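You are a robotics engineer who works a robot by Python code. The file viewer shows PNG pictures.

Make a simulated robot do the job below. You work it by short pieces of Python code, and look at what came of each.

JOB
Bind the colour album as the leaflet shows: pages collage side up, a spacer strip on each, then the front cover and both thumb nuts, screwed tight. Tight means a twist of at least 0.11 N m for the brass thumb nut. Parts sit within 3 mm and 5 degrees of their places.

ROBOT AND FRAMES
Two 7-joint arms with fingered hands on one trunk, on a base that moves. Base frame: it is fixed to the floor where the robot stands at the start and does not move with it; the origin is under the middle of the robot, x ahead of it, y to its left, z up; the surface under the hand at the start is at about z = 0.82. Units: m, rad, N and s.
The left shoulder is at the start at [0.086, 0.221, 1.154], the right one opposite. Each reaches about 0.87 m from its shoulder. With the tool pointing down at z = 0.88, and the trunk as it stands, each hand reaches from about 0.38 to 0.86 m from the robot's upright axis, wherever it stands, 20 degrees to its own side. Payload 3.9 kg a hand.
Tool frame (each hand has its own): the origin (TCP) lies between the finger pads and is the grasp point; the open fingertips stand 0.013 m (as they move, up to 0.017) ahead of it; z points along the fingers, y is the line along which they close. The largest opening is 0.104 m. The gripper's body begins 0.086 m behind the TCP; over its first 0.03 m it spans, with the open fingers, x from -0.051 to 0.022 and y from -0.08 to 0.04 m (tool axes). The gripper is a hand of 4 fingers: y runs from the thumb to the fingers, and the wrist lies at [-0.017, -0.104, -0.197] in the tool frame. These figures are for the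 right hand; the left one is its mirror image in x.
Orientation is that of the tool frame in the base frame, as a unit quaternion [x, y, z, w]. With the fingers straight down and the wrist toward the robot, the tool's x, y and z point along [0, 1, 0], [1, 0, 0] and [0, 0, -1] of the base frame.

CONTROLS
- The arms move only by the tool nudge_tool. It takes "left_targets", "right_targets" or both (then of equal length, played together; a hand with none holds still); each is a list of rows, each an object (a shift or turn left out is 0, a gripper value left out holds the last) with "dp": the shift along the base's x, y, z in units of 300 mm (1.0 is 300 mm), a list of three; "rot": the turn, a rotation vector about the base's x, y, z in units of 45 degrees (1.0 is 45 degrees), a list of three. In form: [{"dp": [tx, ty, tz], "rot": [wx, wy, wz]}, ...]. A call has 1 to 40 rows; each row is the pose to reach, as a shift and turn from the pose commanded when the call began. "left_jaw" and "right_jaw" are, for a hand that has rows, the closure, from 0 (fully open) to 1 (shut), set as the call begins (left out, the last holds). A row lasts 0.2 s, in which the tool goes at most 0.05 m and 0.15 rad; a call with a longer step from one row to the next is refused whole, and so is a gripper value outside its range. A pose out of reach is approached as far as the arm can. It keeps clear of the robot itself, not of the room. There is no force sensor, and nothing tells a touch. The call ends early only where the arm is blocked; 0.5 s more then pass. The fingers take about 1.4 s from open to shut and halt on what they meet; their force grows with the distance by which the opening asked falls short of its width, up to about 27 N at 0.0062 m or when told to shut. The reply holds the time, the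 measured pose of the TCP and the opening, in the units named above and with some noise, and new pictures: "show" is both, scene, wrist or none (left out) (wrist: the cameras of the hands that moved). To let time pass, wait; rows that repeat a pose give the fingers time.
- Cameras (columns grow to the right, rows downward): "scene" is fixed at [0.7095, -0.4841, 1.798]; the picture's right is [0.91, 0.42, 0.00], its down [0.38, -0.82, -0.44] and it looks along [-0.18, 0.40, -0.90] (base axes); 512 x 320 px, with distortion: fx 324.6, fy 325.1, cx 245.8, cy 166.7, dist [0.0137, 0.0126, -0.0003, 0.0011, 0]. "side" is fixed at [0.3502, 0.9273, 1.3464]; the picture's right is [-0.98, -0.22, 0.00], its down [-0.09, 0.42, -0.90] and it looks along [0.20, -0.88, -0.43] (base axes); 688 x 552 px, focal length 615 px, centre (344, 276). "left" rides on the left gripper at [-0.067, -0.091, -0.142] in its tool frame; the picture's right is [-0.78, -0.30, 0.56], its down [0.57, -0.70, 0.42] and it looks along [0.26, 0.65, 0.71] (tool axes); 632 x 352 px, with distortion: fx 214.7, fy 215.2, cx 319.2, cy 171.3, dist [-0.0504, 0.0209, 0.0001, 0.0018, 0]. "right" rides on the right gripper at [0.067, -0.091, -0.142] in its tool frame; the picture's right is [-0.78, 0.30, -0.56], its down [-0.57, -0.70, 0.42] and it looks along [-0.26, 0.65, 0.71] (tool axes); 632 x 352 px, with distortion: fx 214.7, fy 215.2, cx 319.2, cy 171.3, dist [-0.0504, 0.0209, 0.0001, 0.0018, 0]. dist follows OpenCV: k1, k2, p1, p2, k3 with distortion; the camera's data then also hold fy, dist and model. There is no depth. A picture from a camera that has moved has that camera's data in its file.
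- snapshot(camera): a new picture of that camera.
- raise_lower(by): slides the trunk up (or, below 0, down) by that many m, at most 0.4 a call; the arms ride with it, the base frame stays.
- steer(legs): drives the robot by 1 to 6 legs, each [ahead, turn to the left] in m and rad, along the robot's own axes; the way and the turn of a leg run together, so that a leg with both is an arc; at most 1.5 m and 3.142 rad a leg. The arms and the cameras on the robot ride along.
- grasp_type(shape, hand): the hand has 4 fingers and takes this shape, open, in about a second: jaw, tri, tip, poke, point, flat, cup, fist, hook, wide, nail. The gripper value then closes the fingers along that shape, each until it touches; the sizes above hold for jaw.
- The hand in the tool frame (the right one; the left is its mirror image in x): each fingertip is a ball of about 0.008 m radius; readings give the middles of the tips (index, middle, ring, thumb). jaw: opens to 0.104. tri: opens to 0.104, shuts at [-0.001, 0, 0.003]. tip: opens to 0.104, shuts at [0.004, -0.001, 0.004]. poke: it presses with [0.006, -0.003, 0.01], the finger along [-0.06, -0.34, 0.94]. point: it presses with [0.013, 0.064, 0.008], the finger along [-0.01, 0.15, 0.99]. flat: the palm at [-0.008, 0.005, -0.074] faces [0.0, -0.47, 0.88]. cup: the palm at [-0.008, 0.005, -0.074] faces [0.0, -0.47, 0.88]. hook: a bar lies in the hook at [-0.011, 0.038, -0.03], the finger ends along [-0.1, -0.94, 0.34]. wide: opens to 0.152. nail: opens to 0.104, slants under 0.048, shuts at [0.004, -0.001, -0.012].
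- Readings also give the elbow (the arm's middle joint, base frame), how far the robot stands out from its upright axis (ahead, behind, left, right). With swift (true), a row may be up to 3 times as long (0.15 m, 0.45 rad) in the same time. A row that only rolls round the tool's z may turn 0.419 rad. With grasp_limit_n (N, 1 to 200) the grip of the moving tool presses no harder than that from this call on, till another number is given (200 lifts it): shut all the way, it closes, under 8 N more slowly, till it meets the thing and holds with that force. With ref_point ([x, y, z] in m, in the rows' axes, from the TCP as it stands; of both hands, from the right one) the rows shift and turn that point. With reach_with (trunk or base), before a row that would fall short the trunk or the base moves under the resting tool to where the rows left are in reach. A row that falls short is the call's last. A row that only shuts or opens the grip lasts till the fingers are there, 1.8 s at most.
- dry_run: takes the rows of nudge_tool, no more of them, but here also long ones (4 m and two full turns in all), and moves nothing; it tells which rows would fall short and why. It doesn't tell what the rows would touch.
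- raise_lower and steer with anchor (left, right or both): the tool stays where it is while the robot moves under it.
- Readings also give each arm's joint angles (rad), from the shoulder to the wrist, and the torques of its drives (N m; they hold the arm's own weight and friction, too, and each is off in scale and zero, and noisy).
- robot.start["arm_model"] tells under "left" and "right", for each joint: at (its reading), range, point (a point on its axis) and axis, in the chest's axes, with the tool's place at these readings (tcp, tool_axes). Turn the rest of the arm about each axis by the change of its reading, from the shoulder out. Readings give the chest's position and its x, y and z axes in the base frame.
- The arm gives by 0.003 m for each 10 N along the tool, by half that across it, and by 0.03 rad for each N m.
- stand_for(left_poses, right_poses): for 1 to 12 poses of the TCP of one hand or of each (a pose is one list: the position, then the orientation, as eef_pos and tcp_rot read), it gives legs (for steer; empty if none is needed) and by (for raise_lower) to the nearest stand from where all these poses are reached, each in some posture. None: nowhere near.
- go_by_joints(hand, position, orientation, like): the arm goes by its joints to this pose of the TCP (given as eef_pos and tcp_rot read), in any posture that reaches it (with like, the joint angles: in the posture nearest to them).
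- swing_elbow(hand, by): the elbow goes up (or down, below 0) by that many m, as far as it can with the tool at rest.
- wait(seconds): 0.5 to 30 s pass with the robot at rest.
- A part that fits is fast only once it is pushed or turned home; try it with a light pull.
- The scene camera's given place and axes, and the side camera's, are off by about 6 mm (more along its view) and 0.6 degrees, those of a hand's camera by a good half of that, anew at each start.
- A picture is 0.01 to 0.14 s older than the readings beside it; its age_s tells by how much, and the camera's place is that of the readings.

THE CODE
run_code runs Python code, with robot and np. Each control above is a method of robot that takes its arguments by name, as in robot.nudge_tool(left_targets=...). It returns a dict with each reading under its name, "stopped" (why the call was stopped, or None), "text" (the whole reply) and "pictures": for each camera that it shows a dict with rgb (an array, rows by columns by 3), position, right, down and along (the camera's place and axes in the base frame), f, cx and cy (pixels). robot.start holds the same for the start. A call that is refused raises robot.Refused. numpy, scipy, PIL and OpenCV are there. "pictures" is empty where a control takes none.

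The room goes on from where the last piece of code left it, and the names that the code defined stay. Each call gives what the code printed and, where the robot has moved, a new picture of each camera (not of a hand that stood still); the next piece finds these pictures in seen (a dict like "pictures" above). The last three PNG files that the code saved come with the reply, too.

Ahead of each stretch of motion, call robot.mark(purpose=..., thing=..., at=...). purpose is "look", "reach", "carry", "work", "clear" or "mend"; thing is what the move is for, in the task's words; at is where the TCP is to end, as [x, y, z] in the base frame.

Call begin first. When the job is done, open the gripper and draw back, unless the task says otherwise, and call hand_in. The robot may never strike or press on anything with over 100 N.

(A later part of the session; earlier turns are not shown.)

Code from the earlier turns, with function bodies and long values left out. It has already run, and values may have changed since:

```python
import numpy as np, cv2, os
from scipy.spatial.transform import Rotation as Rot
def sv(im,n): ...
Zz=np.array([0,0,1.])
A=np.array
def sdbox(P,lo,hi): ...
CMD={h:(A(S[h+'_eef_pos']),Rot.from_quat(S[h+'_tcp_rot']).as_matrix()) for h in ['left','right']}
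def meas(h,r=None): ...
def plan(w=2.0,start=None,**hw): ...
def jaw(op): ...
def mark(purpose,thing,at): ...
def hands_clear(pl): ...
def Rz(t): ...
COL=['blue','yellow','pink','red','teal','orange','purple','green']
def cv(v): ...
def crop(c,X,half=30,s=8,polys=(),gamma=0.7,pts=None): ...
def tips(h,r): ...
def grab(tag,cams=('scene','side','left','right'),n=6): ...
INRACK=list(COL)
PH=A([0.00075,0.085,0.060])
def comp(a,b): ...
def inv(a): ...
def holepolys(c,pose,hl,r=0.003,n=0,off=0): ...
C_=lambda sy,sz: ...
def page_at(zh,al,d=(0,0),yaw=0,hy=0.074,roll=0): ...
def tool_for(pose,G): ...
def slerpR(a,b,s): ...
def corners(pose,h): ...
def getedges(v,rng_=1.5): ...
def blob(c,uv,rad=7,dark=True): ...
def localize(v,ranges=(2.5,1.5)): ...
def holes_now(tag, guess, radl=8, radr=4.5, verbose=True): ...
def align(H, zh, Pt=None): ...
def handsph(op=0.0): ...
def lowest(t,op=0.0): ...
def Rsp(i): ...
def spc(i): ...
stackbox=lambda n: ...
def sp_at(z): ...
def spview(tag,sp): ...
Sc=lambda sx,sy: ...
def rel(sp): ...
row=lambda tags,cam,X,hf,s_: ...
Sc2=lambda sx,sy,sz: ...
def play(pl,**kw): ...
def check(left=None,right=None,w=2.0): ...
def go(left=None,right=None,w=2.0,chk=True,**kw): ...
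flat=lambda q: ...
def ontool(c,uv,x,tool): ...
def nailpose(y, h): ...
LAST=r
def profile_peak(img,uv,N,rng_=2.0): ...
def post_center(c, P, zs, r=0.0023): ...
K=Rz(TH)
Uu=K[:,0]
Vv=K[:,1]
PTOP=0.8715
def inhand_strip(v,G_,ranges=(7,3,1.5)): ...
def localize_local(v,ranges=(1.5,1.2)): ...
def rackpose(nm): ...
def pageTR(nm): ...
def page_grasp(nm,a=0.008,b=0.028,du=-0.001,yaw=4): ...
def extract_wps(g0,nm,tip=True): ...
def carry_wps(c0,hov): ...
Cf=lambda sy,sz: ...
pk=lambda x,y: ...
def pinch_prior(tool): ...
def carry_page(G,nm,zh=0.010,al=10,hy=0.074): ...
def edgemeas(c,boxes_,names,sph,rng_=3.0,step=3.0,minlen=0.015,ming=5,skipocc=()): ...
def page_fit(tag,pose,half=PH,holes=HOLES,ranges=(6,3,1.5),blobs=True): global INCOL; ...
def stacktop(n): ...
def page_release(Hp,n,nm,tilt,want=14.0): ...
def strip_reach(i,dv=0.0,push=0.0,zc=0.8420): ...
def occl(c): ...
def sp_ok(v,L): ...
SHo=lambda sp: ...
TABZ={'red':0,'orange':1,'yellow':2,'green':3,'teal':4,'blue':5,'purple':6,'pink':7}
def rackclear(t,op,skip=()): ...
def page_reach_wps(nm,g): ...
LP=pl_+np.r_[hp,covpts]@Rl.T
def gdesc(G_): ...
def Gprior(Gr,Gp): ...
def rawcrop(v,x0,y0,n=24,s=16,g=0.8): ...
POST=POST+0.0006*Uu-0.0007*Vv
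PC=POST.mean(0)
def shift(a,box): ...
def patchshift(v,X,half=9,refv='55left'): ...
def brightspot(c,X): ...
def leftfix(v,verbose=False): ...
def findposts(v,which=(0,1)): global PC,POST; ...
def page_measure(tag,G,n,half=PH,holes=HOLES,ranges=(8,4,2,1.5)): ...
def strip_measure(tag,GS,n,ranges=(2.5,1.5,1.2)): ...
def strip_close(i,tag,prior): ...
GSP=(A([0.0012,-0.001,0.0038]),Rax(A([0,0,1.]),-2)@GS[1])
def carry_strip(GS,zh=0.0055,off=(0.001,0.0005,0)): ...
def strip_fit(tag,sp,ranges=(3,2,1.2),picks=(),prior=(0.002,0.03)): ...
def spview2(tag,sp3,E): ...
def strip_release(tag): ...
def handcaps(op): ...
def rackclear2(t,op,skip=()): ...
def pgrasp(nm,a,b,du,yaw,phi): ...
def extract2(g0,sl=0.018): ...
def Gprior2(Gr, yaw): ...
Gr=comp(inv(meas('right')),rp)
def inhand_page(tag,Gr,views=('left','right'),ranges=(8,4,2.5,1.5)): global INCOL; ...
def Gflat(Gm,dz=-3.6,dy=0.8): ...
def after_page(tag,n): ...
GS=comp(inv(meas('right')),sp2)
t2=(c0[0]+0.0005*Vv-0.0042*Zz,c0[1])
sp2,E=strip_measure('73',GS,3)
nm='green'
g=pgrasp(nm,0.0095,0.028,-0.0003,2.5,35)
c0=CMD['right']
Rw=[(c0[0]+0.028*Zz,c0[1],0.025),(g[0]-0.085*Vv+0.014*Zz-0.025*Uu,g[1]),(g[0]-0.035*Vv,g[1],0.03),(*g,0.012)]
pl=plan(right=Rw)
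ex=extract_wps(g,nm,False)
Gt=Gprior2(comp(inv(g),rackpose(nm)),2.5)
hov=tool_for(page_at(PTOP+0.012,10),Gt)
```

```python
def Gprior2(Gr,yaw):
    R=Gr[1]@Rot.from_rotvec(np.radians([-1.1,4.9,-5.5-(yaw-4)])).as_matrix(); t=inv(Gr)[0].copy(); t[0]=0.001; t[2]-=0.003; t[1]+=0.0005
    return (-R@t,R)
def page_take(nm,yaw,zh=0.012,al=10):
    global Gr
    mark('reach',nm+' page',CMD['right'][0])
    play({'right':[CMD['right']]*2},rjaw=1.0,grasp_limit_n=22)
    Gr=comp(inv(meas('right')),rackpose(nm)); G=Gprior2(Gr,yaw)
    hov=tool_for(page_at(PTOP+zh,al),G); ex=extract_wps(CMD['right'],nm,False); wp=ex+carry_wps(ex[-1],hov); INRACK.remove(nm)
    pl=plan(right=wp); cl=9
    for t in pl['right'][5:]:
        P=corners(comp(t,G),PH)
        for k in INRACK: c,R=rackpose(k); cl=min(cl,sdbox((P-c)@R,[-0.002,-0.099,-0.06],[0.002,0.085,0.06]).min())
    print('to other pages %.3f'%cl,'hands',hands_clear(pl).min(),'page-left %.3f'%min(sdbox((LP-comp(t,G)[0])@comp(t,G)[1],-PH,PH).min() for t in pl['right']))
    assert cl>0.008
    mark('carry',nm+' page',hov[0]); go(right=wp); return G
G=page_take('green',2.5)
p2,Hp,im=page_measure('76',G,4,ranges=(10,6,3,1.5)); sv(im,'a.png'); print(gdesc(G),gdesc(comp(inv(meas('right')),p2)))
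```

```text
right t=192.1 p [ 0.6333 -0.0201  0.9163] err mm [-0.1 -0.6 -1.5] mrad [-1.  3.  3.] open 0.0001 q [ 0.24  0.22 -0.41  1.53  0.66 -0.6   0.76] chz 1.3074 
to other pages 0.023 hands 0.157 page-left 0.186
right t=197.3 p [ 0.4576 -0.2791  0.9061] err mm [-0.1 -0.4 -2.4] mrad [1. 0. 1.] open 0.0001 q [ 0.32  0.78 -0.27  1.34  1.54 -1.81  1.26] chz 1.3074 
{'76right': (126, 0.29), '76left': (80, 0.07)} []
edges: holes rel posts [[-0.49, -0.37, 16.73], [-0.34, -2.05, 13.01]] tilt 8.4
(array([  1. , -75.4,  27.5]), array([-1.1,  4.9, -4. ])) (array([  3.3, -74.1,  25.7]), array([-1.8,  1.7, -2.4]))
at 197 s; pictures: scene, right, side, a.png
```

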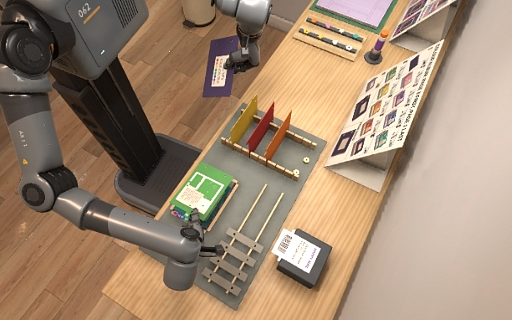

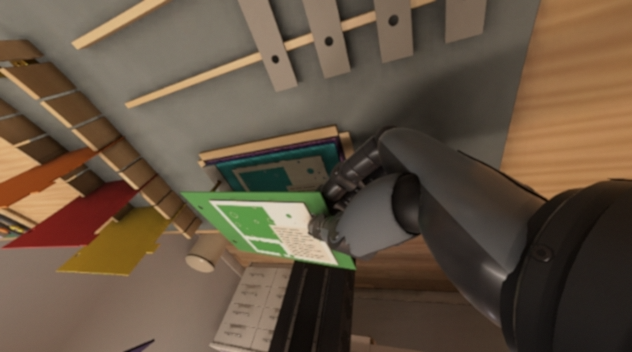

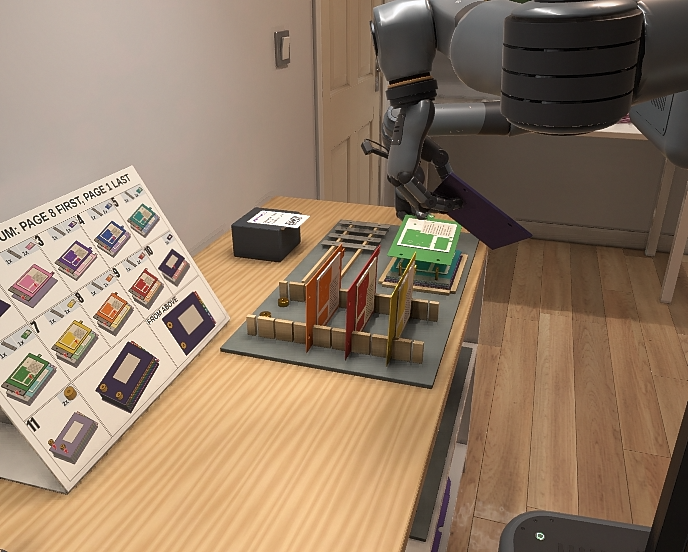

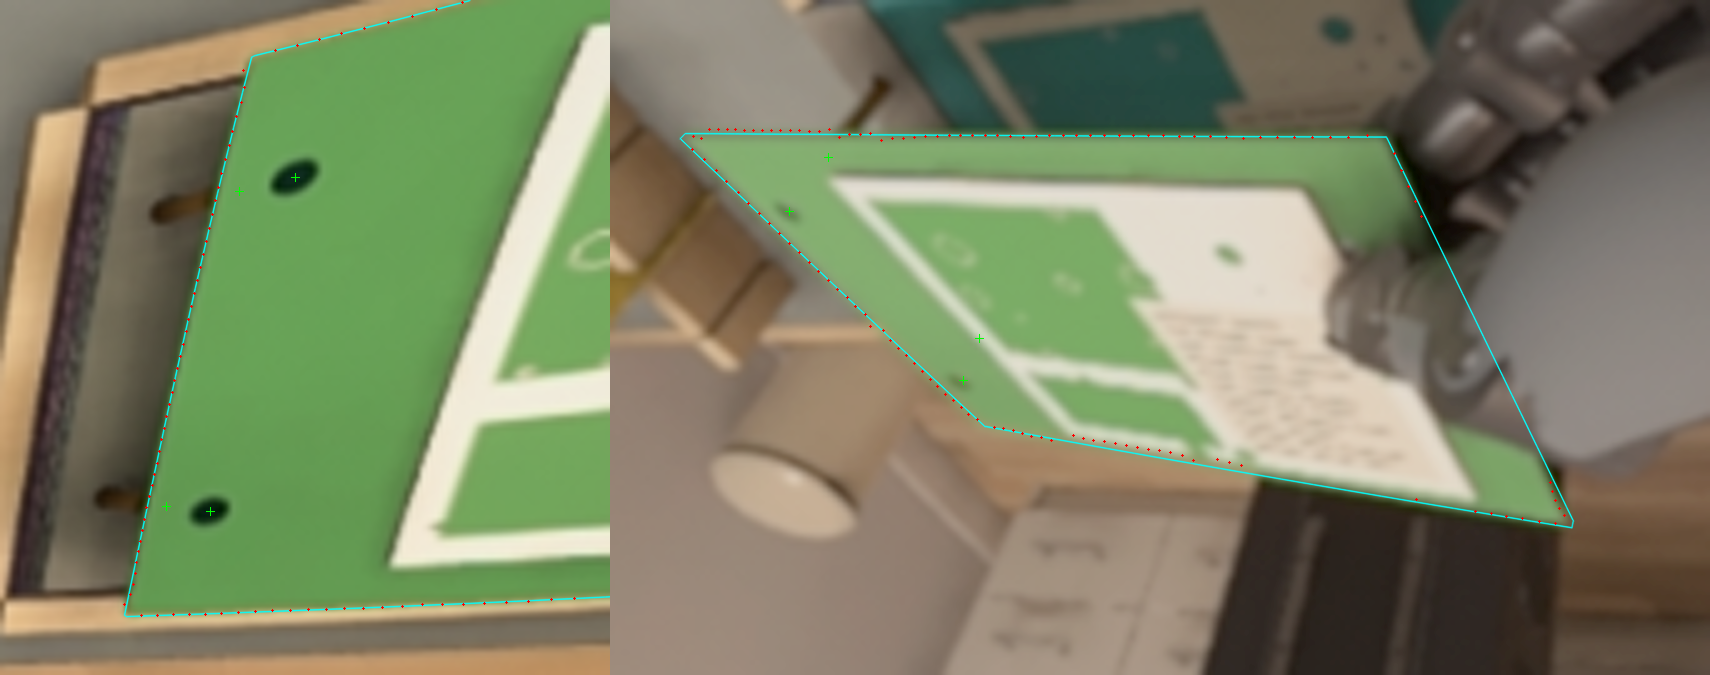

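```python
print([j['range'] for j in robot.start['arm_model']['right']['joints']] if isinstance(robot.start['arm_model']['right'],dict) and 'joints' in robot.start['arm_model']['right'] else robot.start['arm_model']['right'])
G=comp(inv(meas('right')),p2)
t1=align(Hp,PTOP+0.0035,POST-0.0004*Vv)
mark('carry','green page',t1[0])
go(right=[(*t1,0.007)],w=1)
p2,Hp,im=page_measure('77',G,4,ranges=(5,3,1.5)); sv(im,'a.png')
```

```text
{'at': [0.88977, 1.37794, -0.57352, 2.16176, 1.17007, -1.42768, 0.95627], 'range': [[-1.15192, 2.96706], [-0.40143, 2.56563], [-2.56563, 2.56563], [0.03491, 2.51327], [-2.86234, 2.86234], [-2.00713, 2.00713], [-3.00197, 3.00197]], 'point': [[0.0698, -0.1535, 0.0001], [0.0857, -0.2208, 0.0074], [0.1176, -0.3014, 0.0053], [0.2189, -0.4792, 0.0081], [0.3021, -0.4082, 0.0369], [0.468, -0.2565, 0.1204], [0.5011, -0.2566, 0.0765]], 'axis': [[-0.0001, -0.9553, 0.2956], [-0.6294, -0.2296, -0.7424], [0.3677, -0.9297, -0.0241], [-0.2336, -0.1174, 0.9652], [0.5426, 0.808, 0.2296], [0.6518, -0.5774, 0.4916], [0.6019, -0.0006, -0.7986]], 'slides': [False, False, False, False, False, False, False], 'tcp': [0.5724, -0.2398, -0.0761], 'tool_axes': [[0.0012, 1.0, 0.0002], [1.0, -0.0012, 0.0001], [0.0001, 0.0002, -1.0]]}
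right t=198.3 p [ 0.4547 -0.2778  0.8929] err mm [-1.1  0.6 -2.7] mrad [-3.  1.  3.] open 0.0001 q [ 0.34  0.76 -0.29  1.28  1.53 -1.82  1.27] chz 1.3074 
{'77right': (122, 0.18), '77left': (85, 0.08)} []
edges: holes rel posts [[-0.86, 0.01, 2.46], [-0.82, 0.15, 2.67]] tilt 8.6
at 198 s; pictures: scene, right, side, a.png
```

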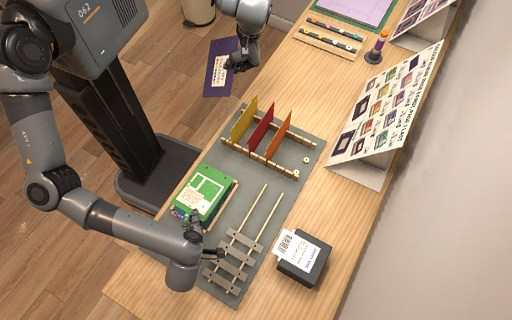

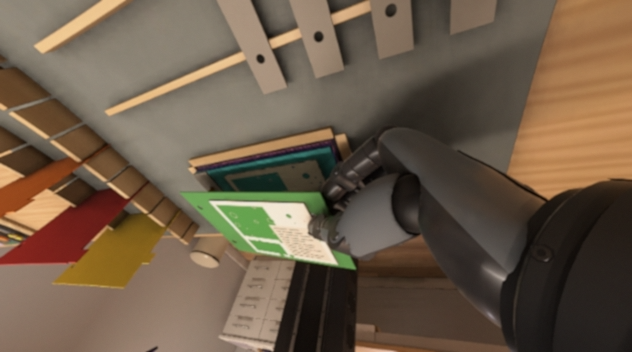

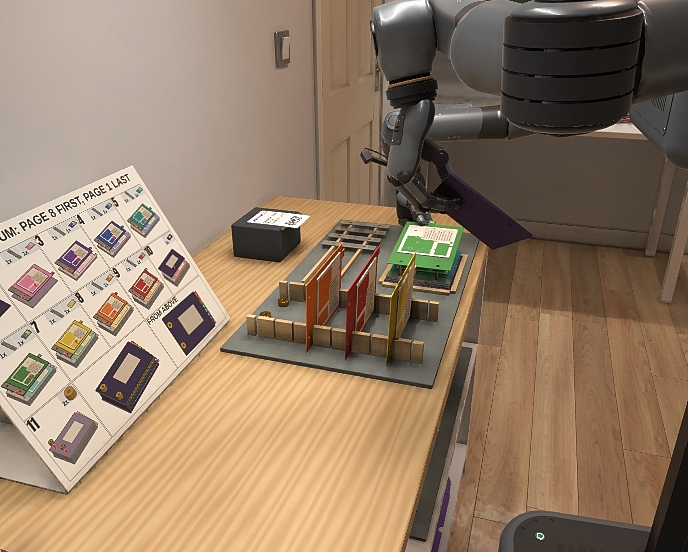

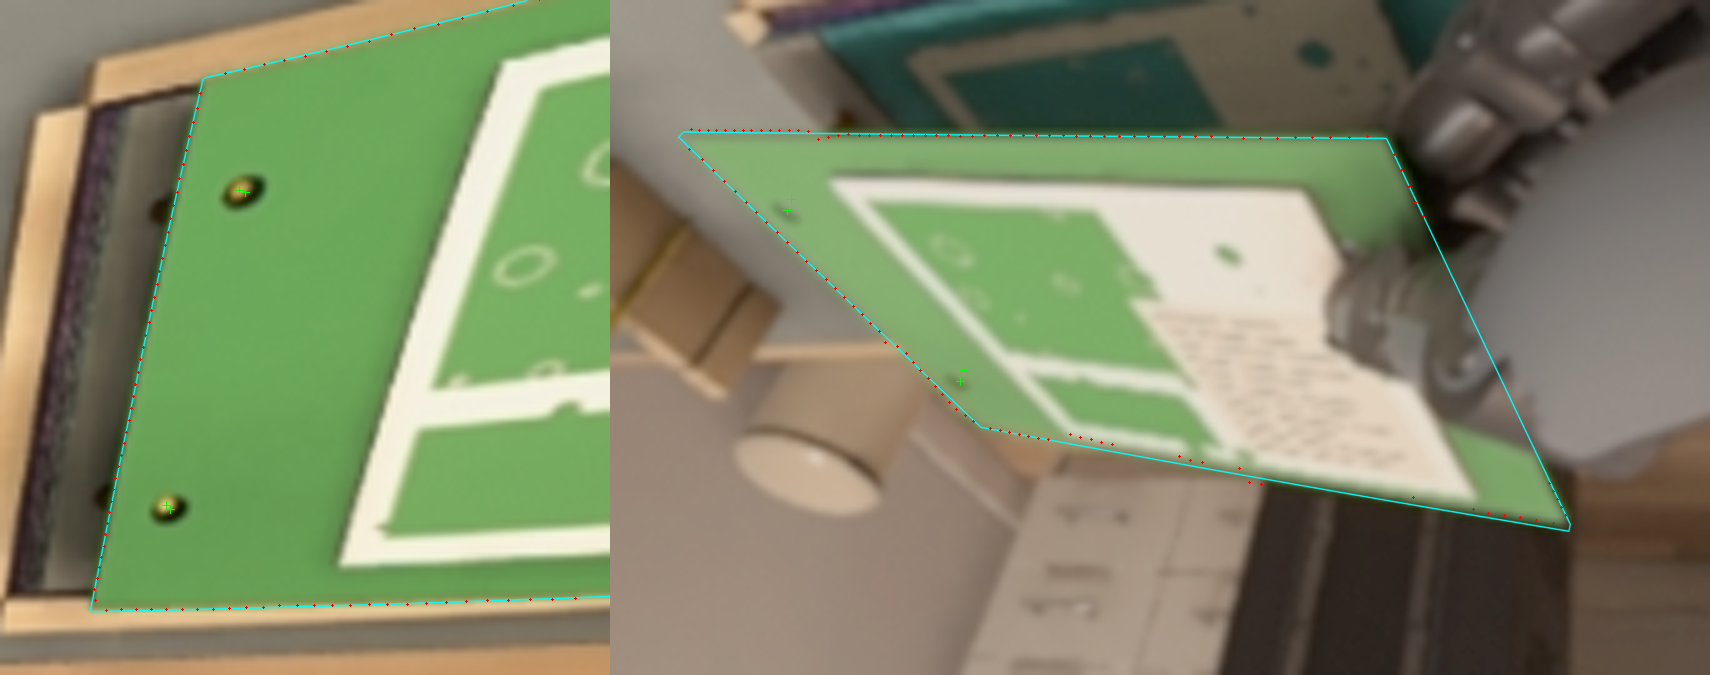

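```python
G=comp(inv(meas('right')),p2); Ggreen=G; c0=CMD['right']
def page_down(du,dv,nm,dz=0.012):
    c0=CMD['right']; t1=(c0[0]+du*Uu+dv*Vv-0.001*Zz,c0[1])
    mark('carry',nm,t1[0]-dz*Zz)
    go(right=[(*t1,0.002),(t1[0]-0.005*Zz,t1[1],0.003),(t1[0]-dz*Zz,t1[1],0.004)],w=1)
page_down(0.0007,-0.0006,'green page',0.013)
p2,Hp,im=page_measure('78',G,4,ranges=(12,7,3,1.5)); sv(im,'a.png')
```

```text
right t=199.8 p [ 0.4557 -0.2799  0.8797] err mm [-0.7 -0.9 -1.9] mrad [-3. -0.  4.] open 0.0001 q [ 0.36  0.74 -0.31  1.22  1.52 -1.8   1.23] chz 1.3074 
{'78right': (119, 0.14), '78left': (88, 0.06)} []
edges: holes rel posts [[0.23, -0.77, -10.87], [0.27, -0.69, -11.32]] tilt 8.0
at 200 s; pictures: scene, right, side, a.png
```

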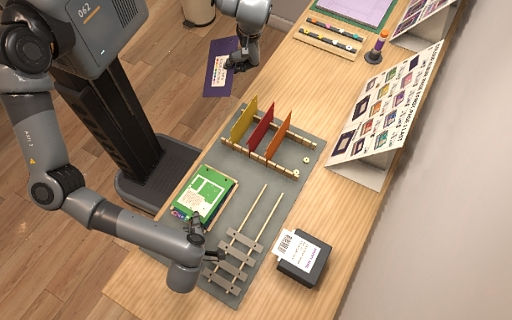

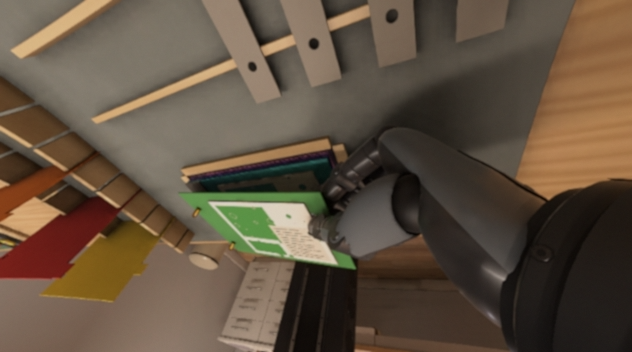

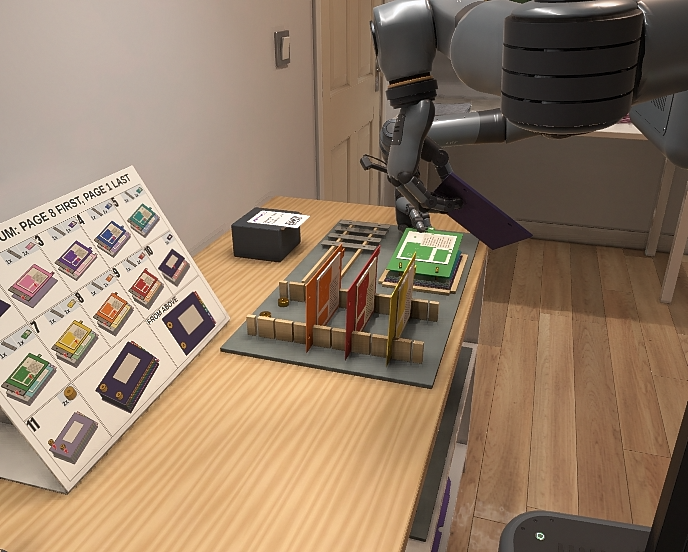

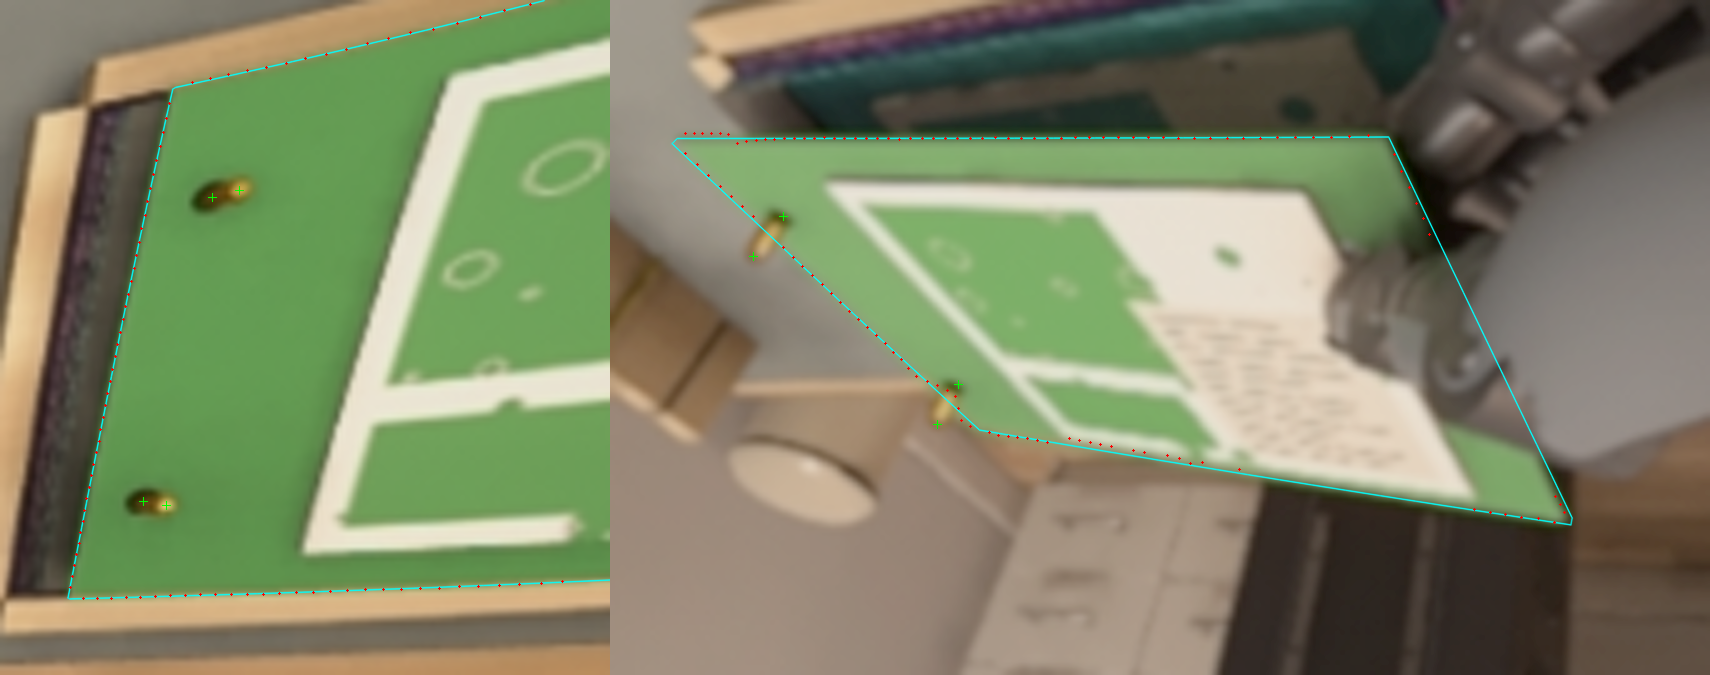

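```python
ORDER=['pink','purple','blue','teal','green','yellow','orange','red']
def stackclear(t,op,n):
    s=handcaps(op); L=(t[0]+s[:,:3]@t[1].T-A([PC[0],PC[1],0]))@K; top=stacktop(n)-0.0003
    d=sdbox(L,[-0.06,-0.159,0.8],[0.06,0.011,top])
    for i,nm_ in enumerate(ORDER[:n]):
        k=TABZ[nm_]; d=np.minimum(d,sdbox(L,[0.06-0.015*(k+1),-0.173,0.8],[0.06-0.015*k,-0.159,stacktop(i)+0.0015]))
    d=np.minimum(d,sdbox(L,[-0.075,-0.176,0.8],[0.075,0.025,0.835])); d=np.minimum(d,L[:,2]-0.8275)
    return round(float((d-s[:,3]).min()*1e3),1)
print(stackclear(meas('right'),0,4))
page_release(Hp,4,'green page',8.5)
after_page('79',4)
```

```text
3.8
holes to 0.8580 lowest [np.float64(0.8498), np.float64(0.8529), np.float64(0.8602)]
right t=201.2 p [ 0.4557 -0.277   0.8914] err mm [-0.8 -1.2 -1.8] mrad [5. 3. 1.] open 0.0001 q [ 0.34  0.77 -0.32  1.34  1.48 -1.81  1.35] chz 1.3074 
right t=204.1 p [ 0.4506 -0.3229  0.8922] err mm [-1.7 -0.3 -2. ] mrad [-4.  2.  1.] open 0.0136 q [ 0.35  0.91 -0.43  1.42  1.44 -1.78  1.45] chz 1.3074 
posts rel first [[0.71, -2.5], [0.67, -2.08]] span 70.0
at 204 s; pictures: scene, right, side, a.png
```

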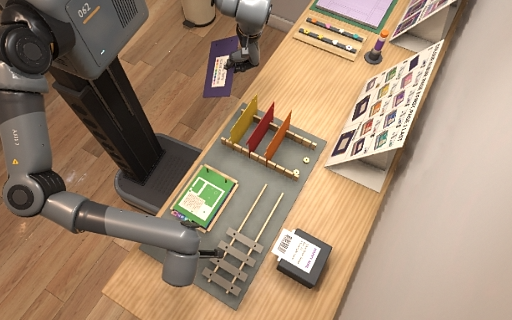

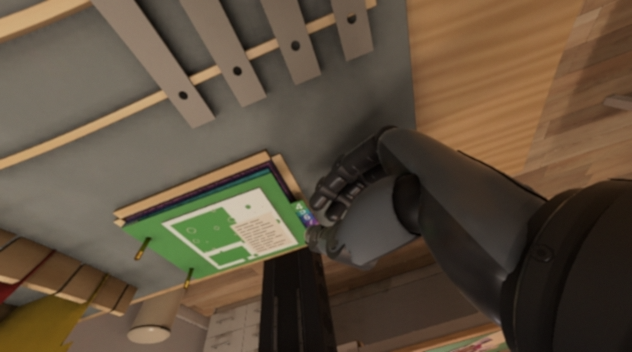

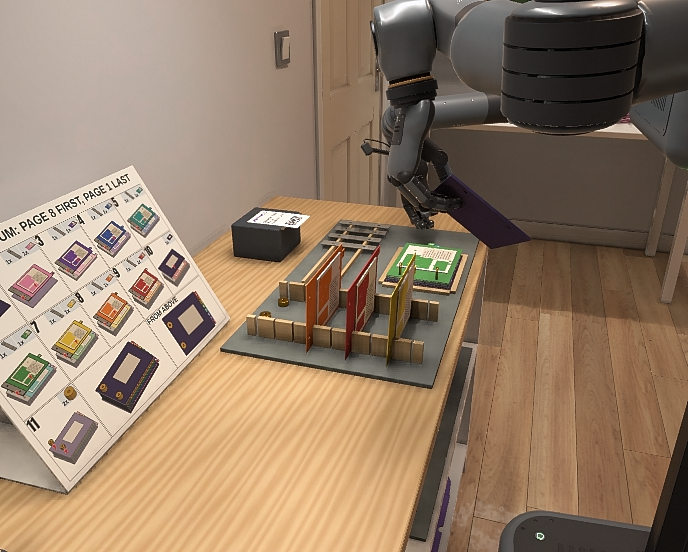

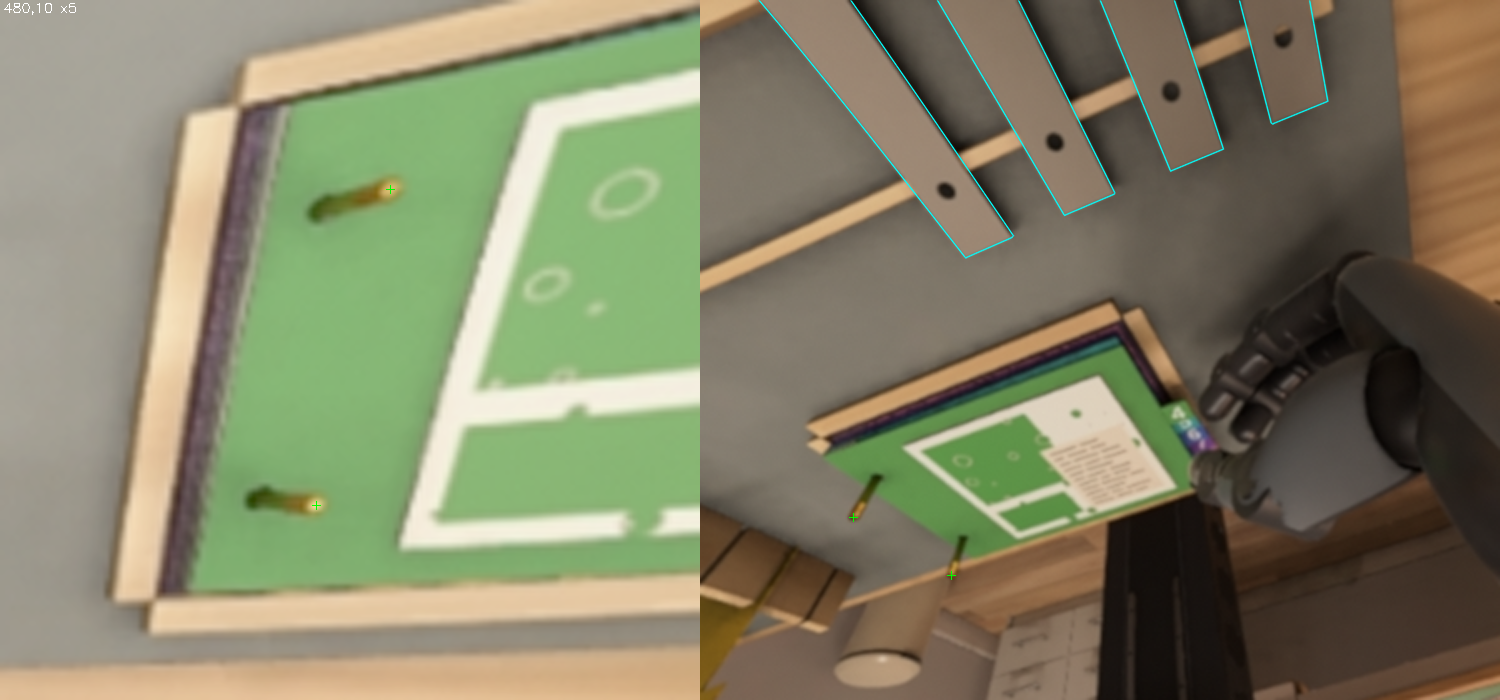

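```python
def top_page(tag,n):
    pose=page_at(stacktop(n)+0.0008,0); p2,Hp,im=page_fit(tag,pose,ranges=(4,2.5,1.5))
    print('centre off',((p2[0]-pose[0])@K*1e3).round(1),'rot',np.degrees(Rot.from_matrix(p2[1]@pose[1].T).as_rotvec()).round(2)); return im
for tg,n in (('55',2),('69',3),('79',4)): im=top_page(tg,n)
sv(im,'b.png')
strip_reach(4,dv=0.001,push=0.0,zc=0.8423)
```

```text
{'55right': (161, 0.09), '55left': (97, 0.17)} []
edges: holes rel posts [[-0.2, 0.7, -30.68], [-0.16, 0.3, -32.26]] tilt 0.4
centre off [-0.1  0.5  0.7] rot [-0.52 -1.25  0.04]
{'69right': (188, 0.13), '69left': (97, 0.22)} []
edges: holes rel posts [[0.16, 0.84, -27.84], [0.2, 0.2, -29.14]] tilt 0.5
centre off [0.5 0.5 0.3] rot [-0.56 -1.02  0.24]
{'79right': (157, 0.22), '79left': (89, 0.51)} []
edges: holes rel posts [[-0.01, 1.48, -26.57], [0.04, 1.2, -24.77]] tilt -0.2
centre off [-0.1  1.3 -1.2] rot [ 0.29  1.45 -0.05]
right t=209.9 p [ 0.6104 -0.2734  0.8408] err mm [-0.7  1.1 -1.5] mrad [ 0.  2. -4.] open 0.0264 q [ 0.7   0.61 -0.49  0.89  1.49 -1.32 -1.48] chz 1.3074 
[[0.0091, 0.0219, 0.0039], [-0.0115, 0.0217, 0.0039], [-0.0302, -0.007, -0.0543], [-0.0001, -0.0233, 0.0035]] [[ -8.3118  23.973   -0.5553]
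 [ 12.287   23.6737  -0.5965]
 [  0.6709 -21.2708  -0.1694]]
at 210 s; pictures: scene, right, side, b.png
```

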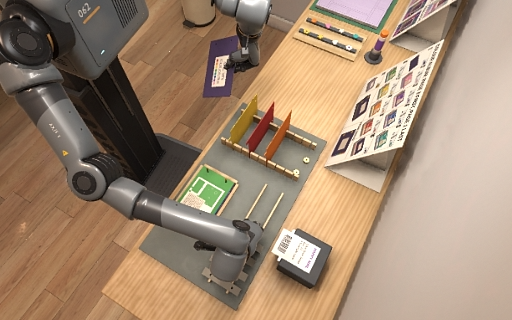

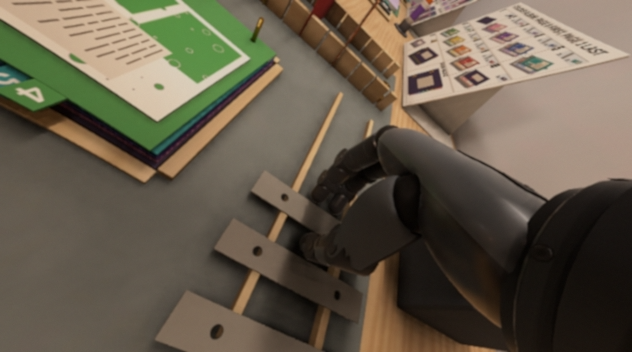

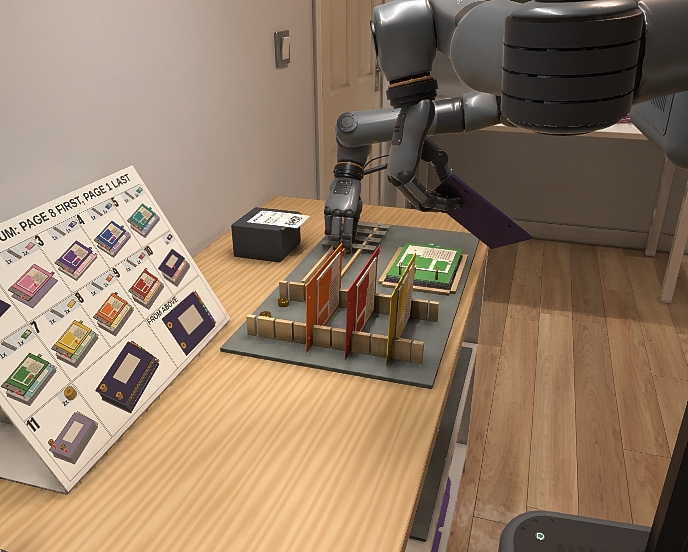

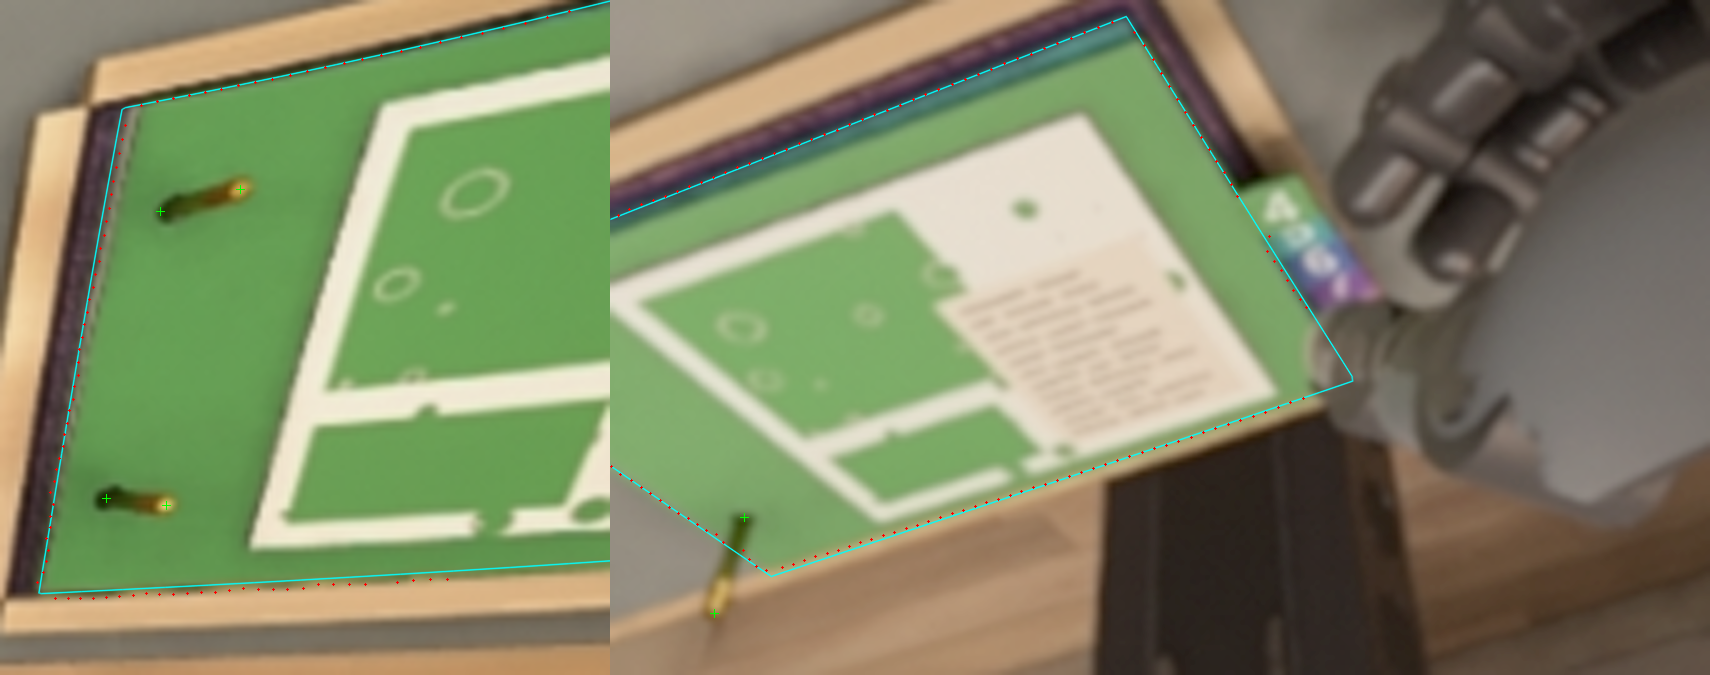

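```python
def top_page(tag,n,yaw=0,d=(0,0)):
    pose=page_at(stacktop(n)+0.0008,0); p2,Hp,im=page_fit(tag,page_at(stacktop(n)+0.0008,0,d=d,yaw=yaw),ranges=(2,1.5,1.2))
    print('centre off',((p2[0]-pose[0])@K*1e3).round(1),'rot',np.degrees(Rot.from_matrix(p2[1]@pose[1].T).as_rotvec()).round(2)); return im
sv(top_page('79',4,-1.3,(0,-0.0003)),'b.png')
GS=strip_close(4,'80',GSP)
```

```text
{'79right': (157, 0.07), '79left': (89, 0.58)} []
edges: holes rel posts [[-0.97, 0.91, -25.08], [-0.92, 2.17, -26.03]] tilt -0.1
centre off [-2.6  1.6 -1. ] rot [ 0.01 -0.78 -1.31]
right t=211.1 p [ 0.6105 -0.2734  0.8408] err mm [-0.6  1.1 -1.5] mrad [ 0.  2. -4.] open 0.0179 q [ 0.7   0.61 -0.49  0.9   1.48 -1.32 -1.48] chz 1.3074 
[[0.0077, 0.017, 0.0047], [-0.0107, 0.017, 0.0042], [-0.0303, -0.0073, -0.0576], [0.0002, -0.018, 0.0029]]
{'80right': (48, 0.19)} []
in hand [ 0.7995 -0.6222  3.8666] yaw 0.91
at 211 s; pictures: scene, right, side, b.png, a.png
```

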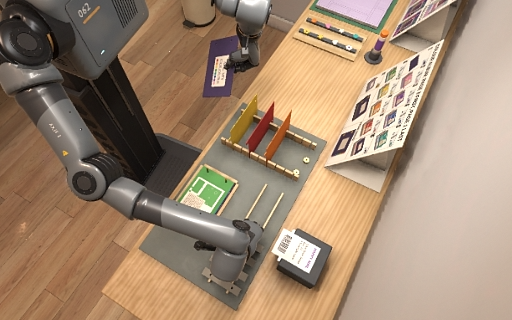

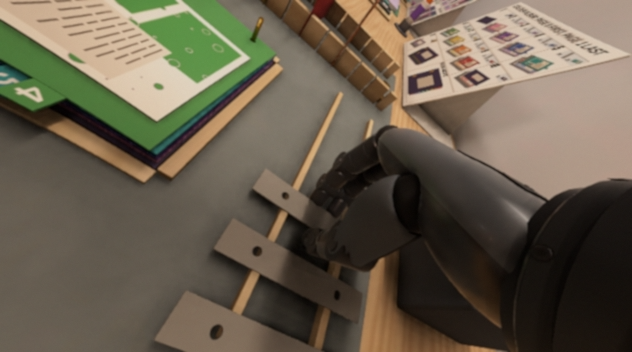

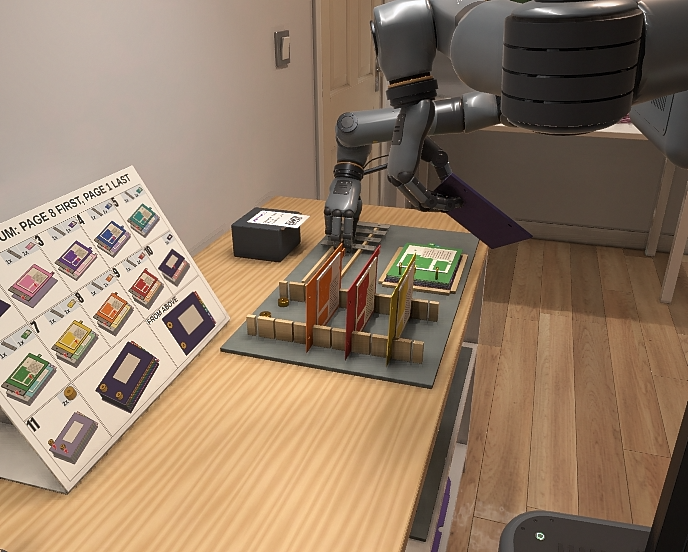

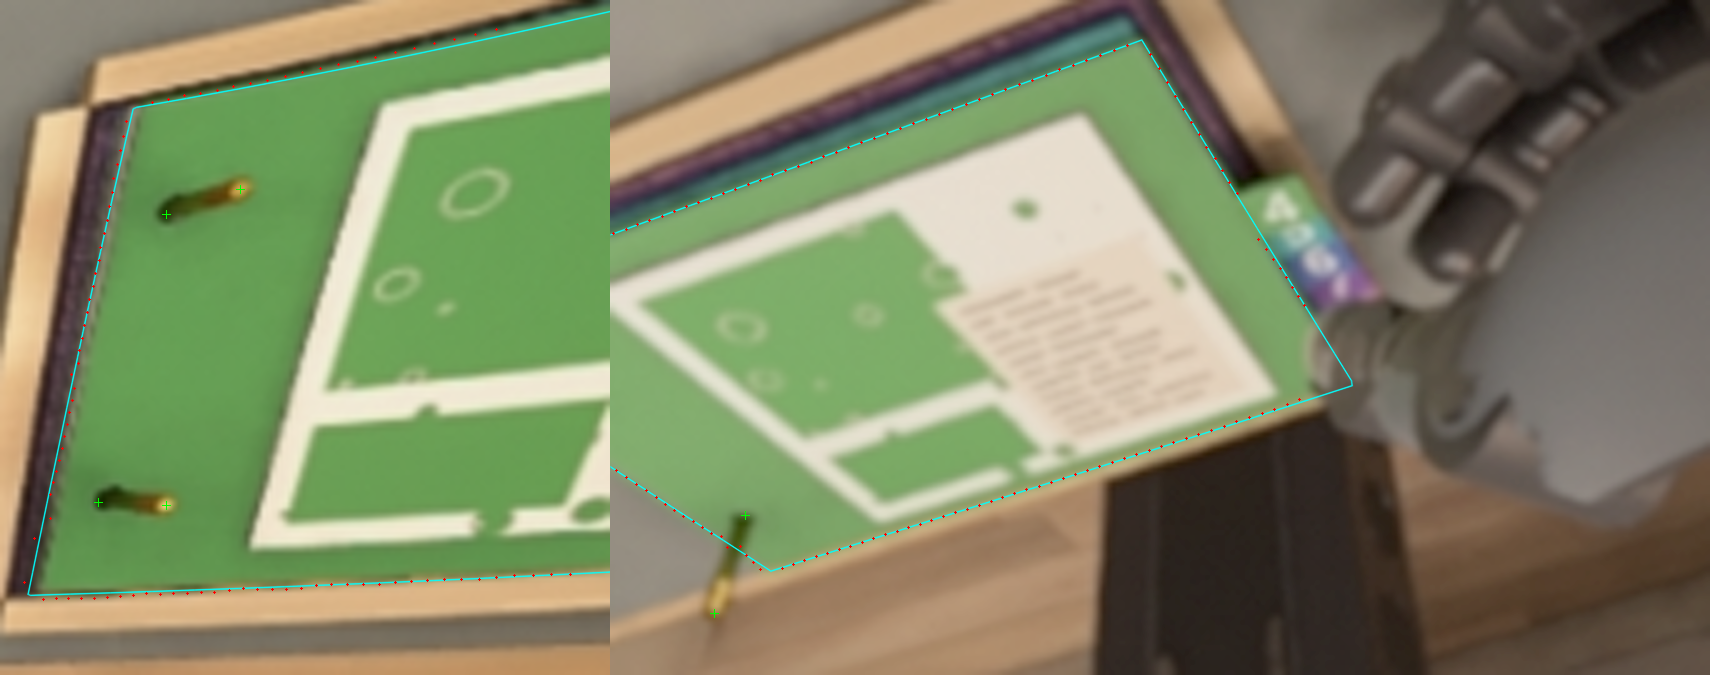

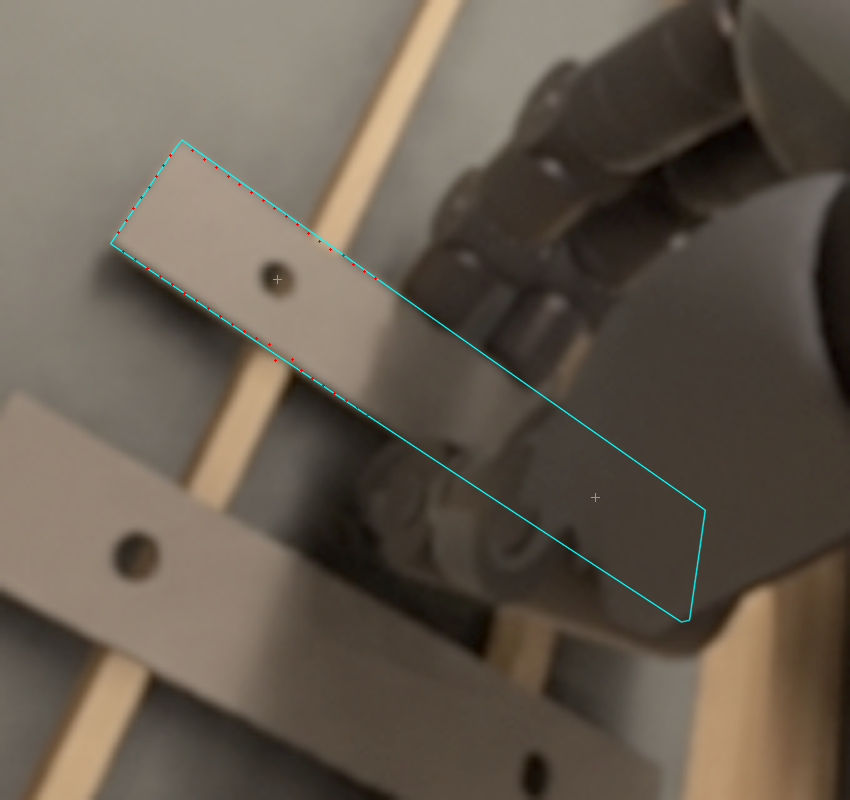

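```python
carry_strip(GS,zh=0.005,off=(0.001,0.0002,0))
sp2,E=strip_measure('81',GS,4,ranges=(4,2.5,1.5,1.2))
sv(spview2('81',sp2,E),'a.png')
```

```text
right t=214.2 p [ 0.4442 -0.129   0.8795] err mm [-1.5 -0.  -0.9] mrad [ 1.  0. -3.] open 0.0173 q [ 0.19  0.79 -0.56  1.97  1.25 -1.15 -0.85] chz 1.3075 
by readings ([[-0.51, 0.19, 4.1], [-0.48, 0.04, 4.14]], array([ 0. ,  0. , -0.2]))
{'81left': (43, 0.2), '81right': (46, 0.2), '81side': (27, 0.38)} []
([[0.24, -1.34, 3.26], [0.29, -0.83, 1.56]], array([ 2.2, -1.4, -0.7]))
at 214 s; pictures: scene, right, side, a.png
```

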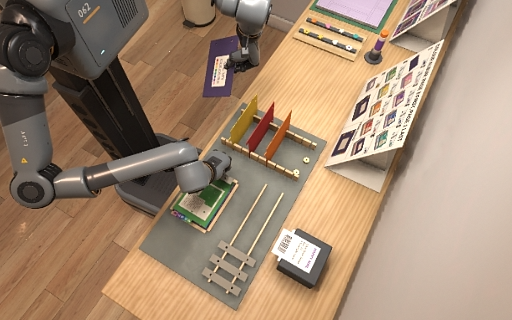

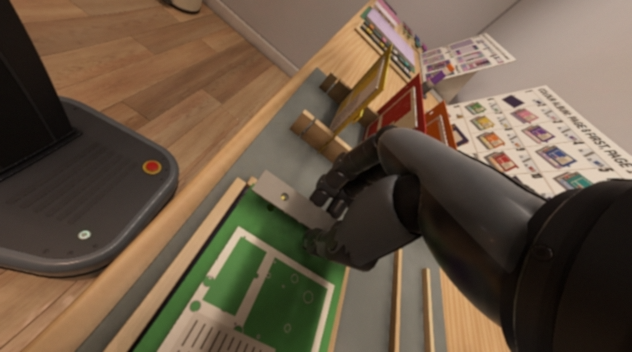

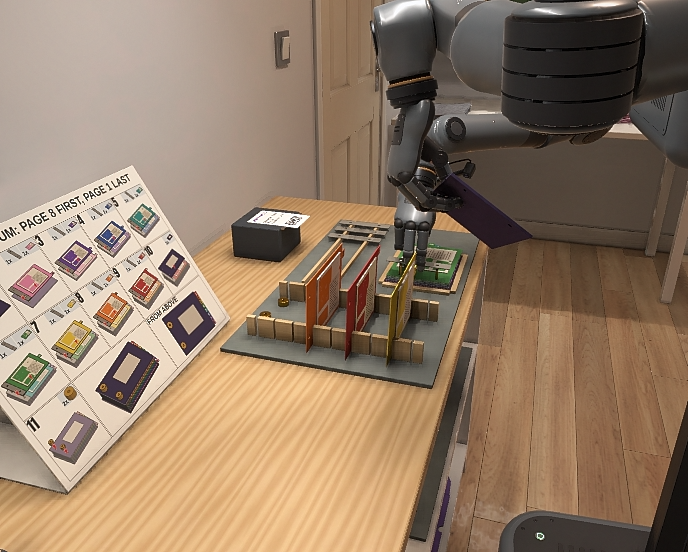

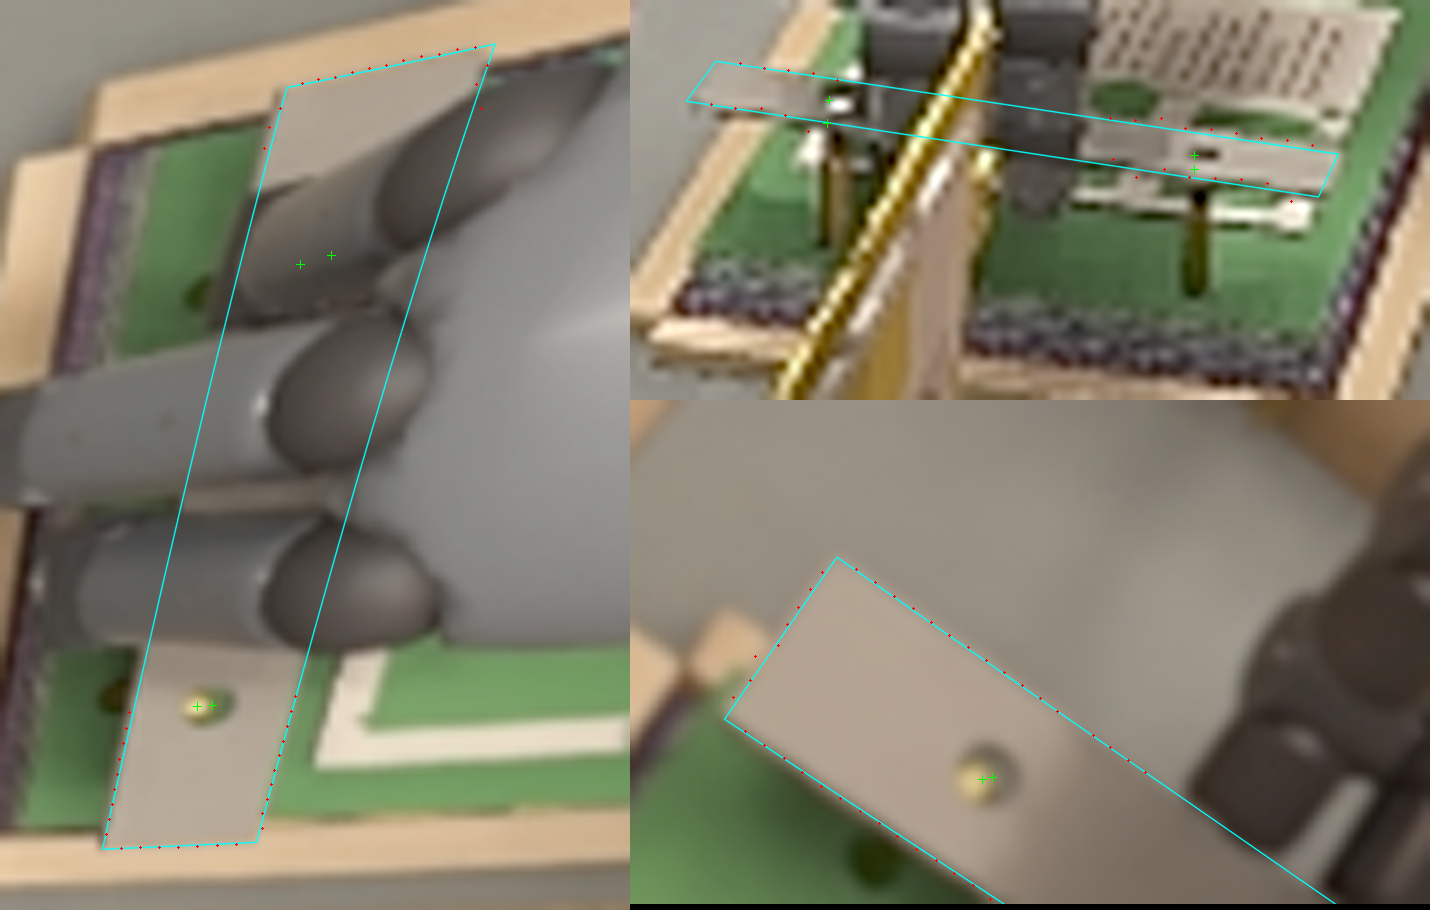

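```python
GS=comp(inv(meas('right')),sp2); H=SHo(sp2); H[0]+=0.0003*Vv
t1=align(H,PTOP+0.0018,POST-0.0002*Vv+0.0002*Uu)
mark('carry','spacer strip 5',t1[0])
go(right=[(*t1,0.003)],w=1)
sp2,E=strip_measure('82',GS,4)
sv(spview2('82',sp2,E),'a.png')
```

```text
right t=215.0 p [ 0.4444 -0.1277  0.8771] err mm [-1.4  0.5 -2.6] mrad [-5. -2. -7.] open 0.0173 q [ 0.2   0.78 -0.57  1.96  1.27 -1.17 -0.85] chz 1.3075 
by readings ([[0.2, -0.11, 0.11], [0.23, 0.51, -0.07]], array([ 1.9, -0.2, -0.8]))
{'82left': (42, 0.1), '82right': (47, 0.06), '82side': (27, 0.15)} []
([[0.97, 0.02, 2.87], [1.0, 0.47, 3.23]], array([ 2.2,  0.3, -0.6]))
at 215 s; pictures: scene, side, a.png
```

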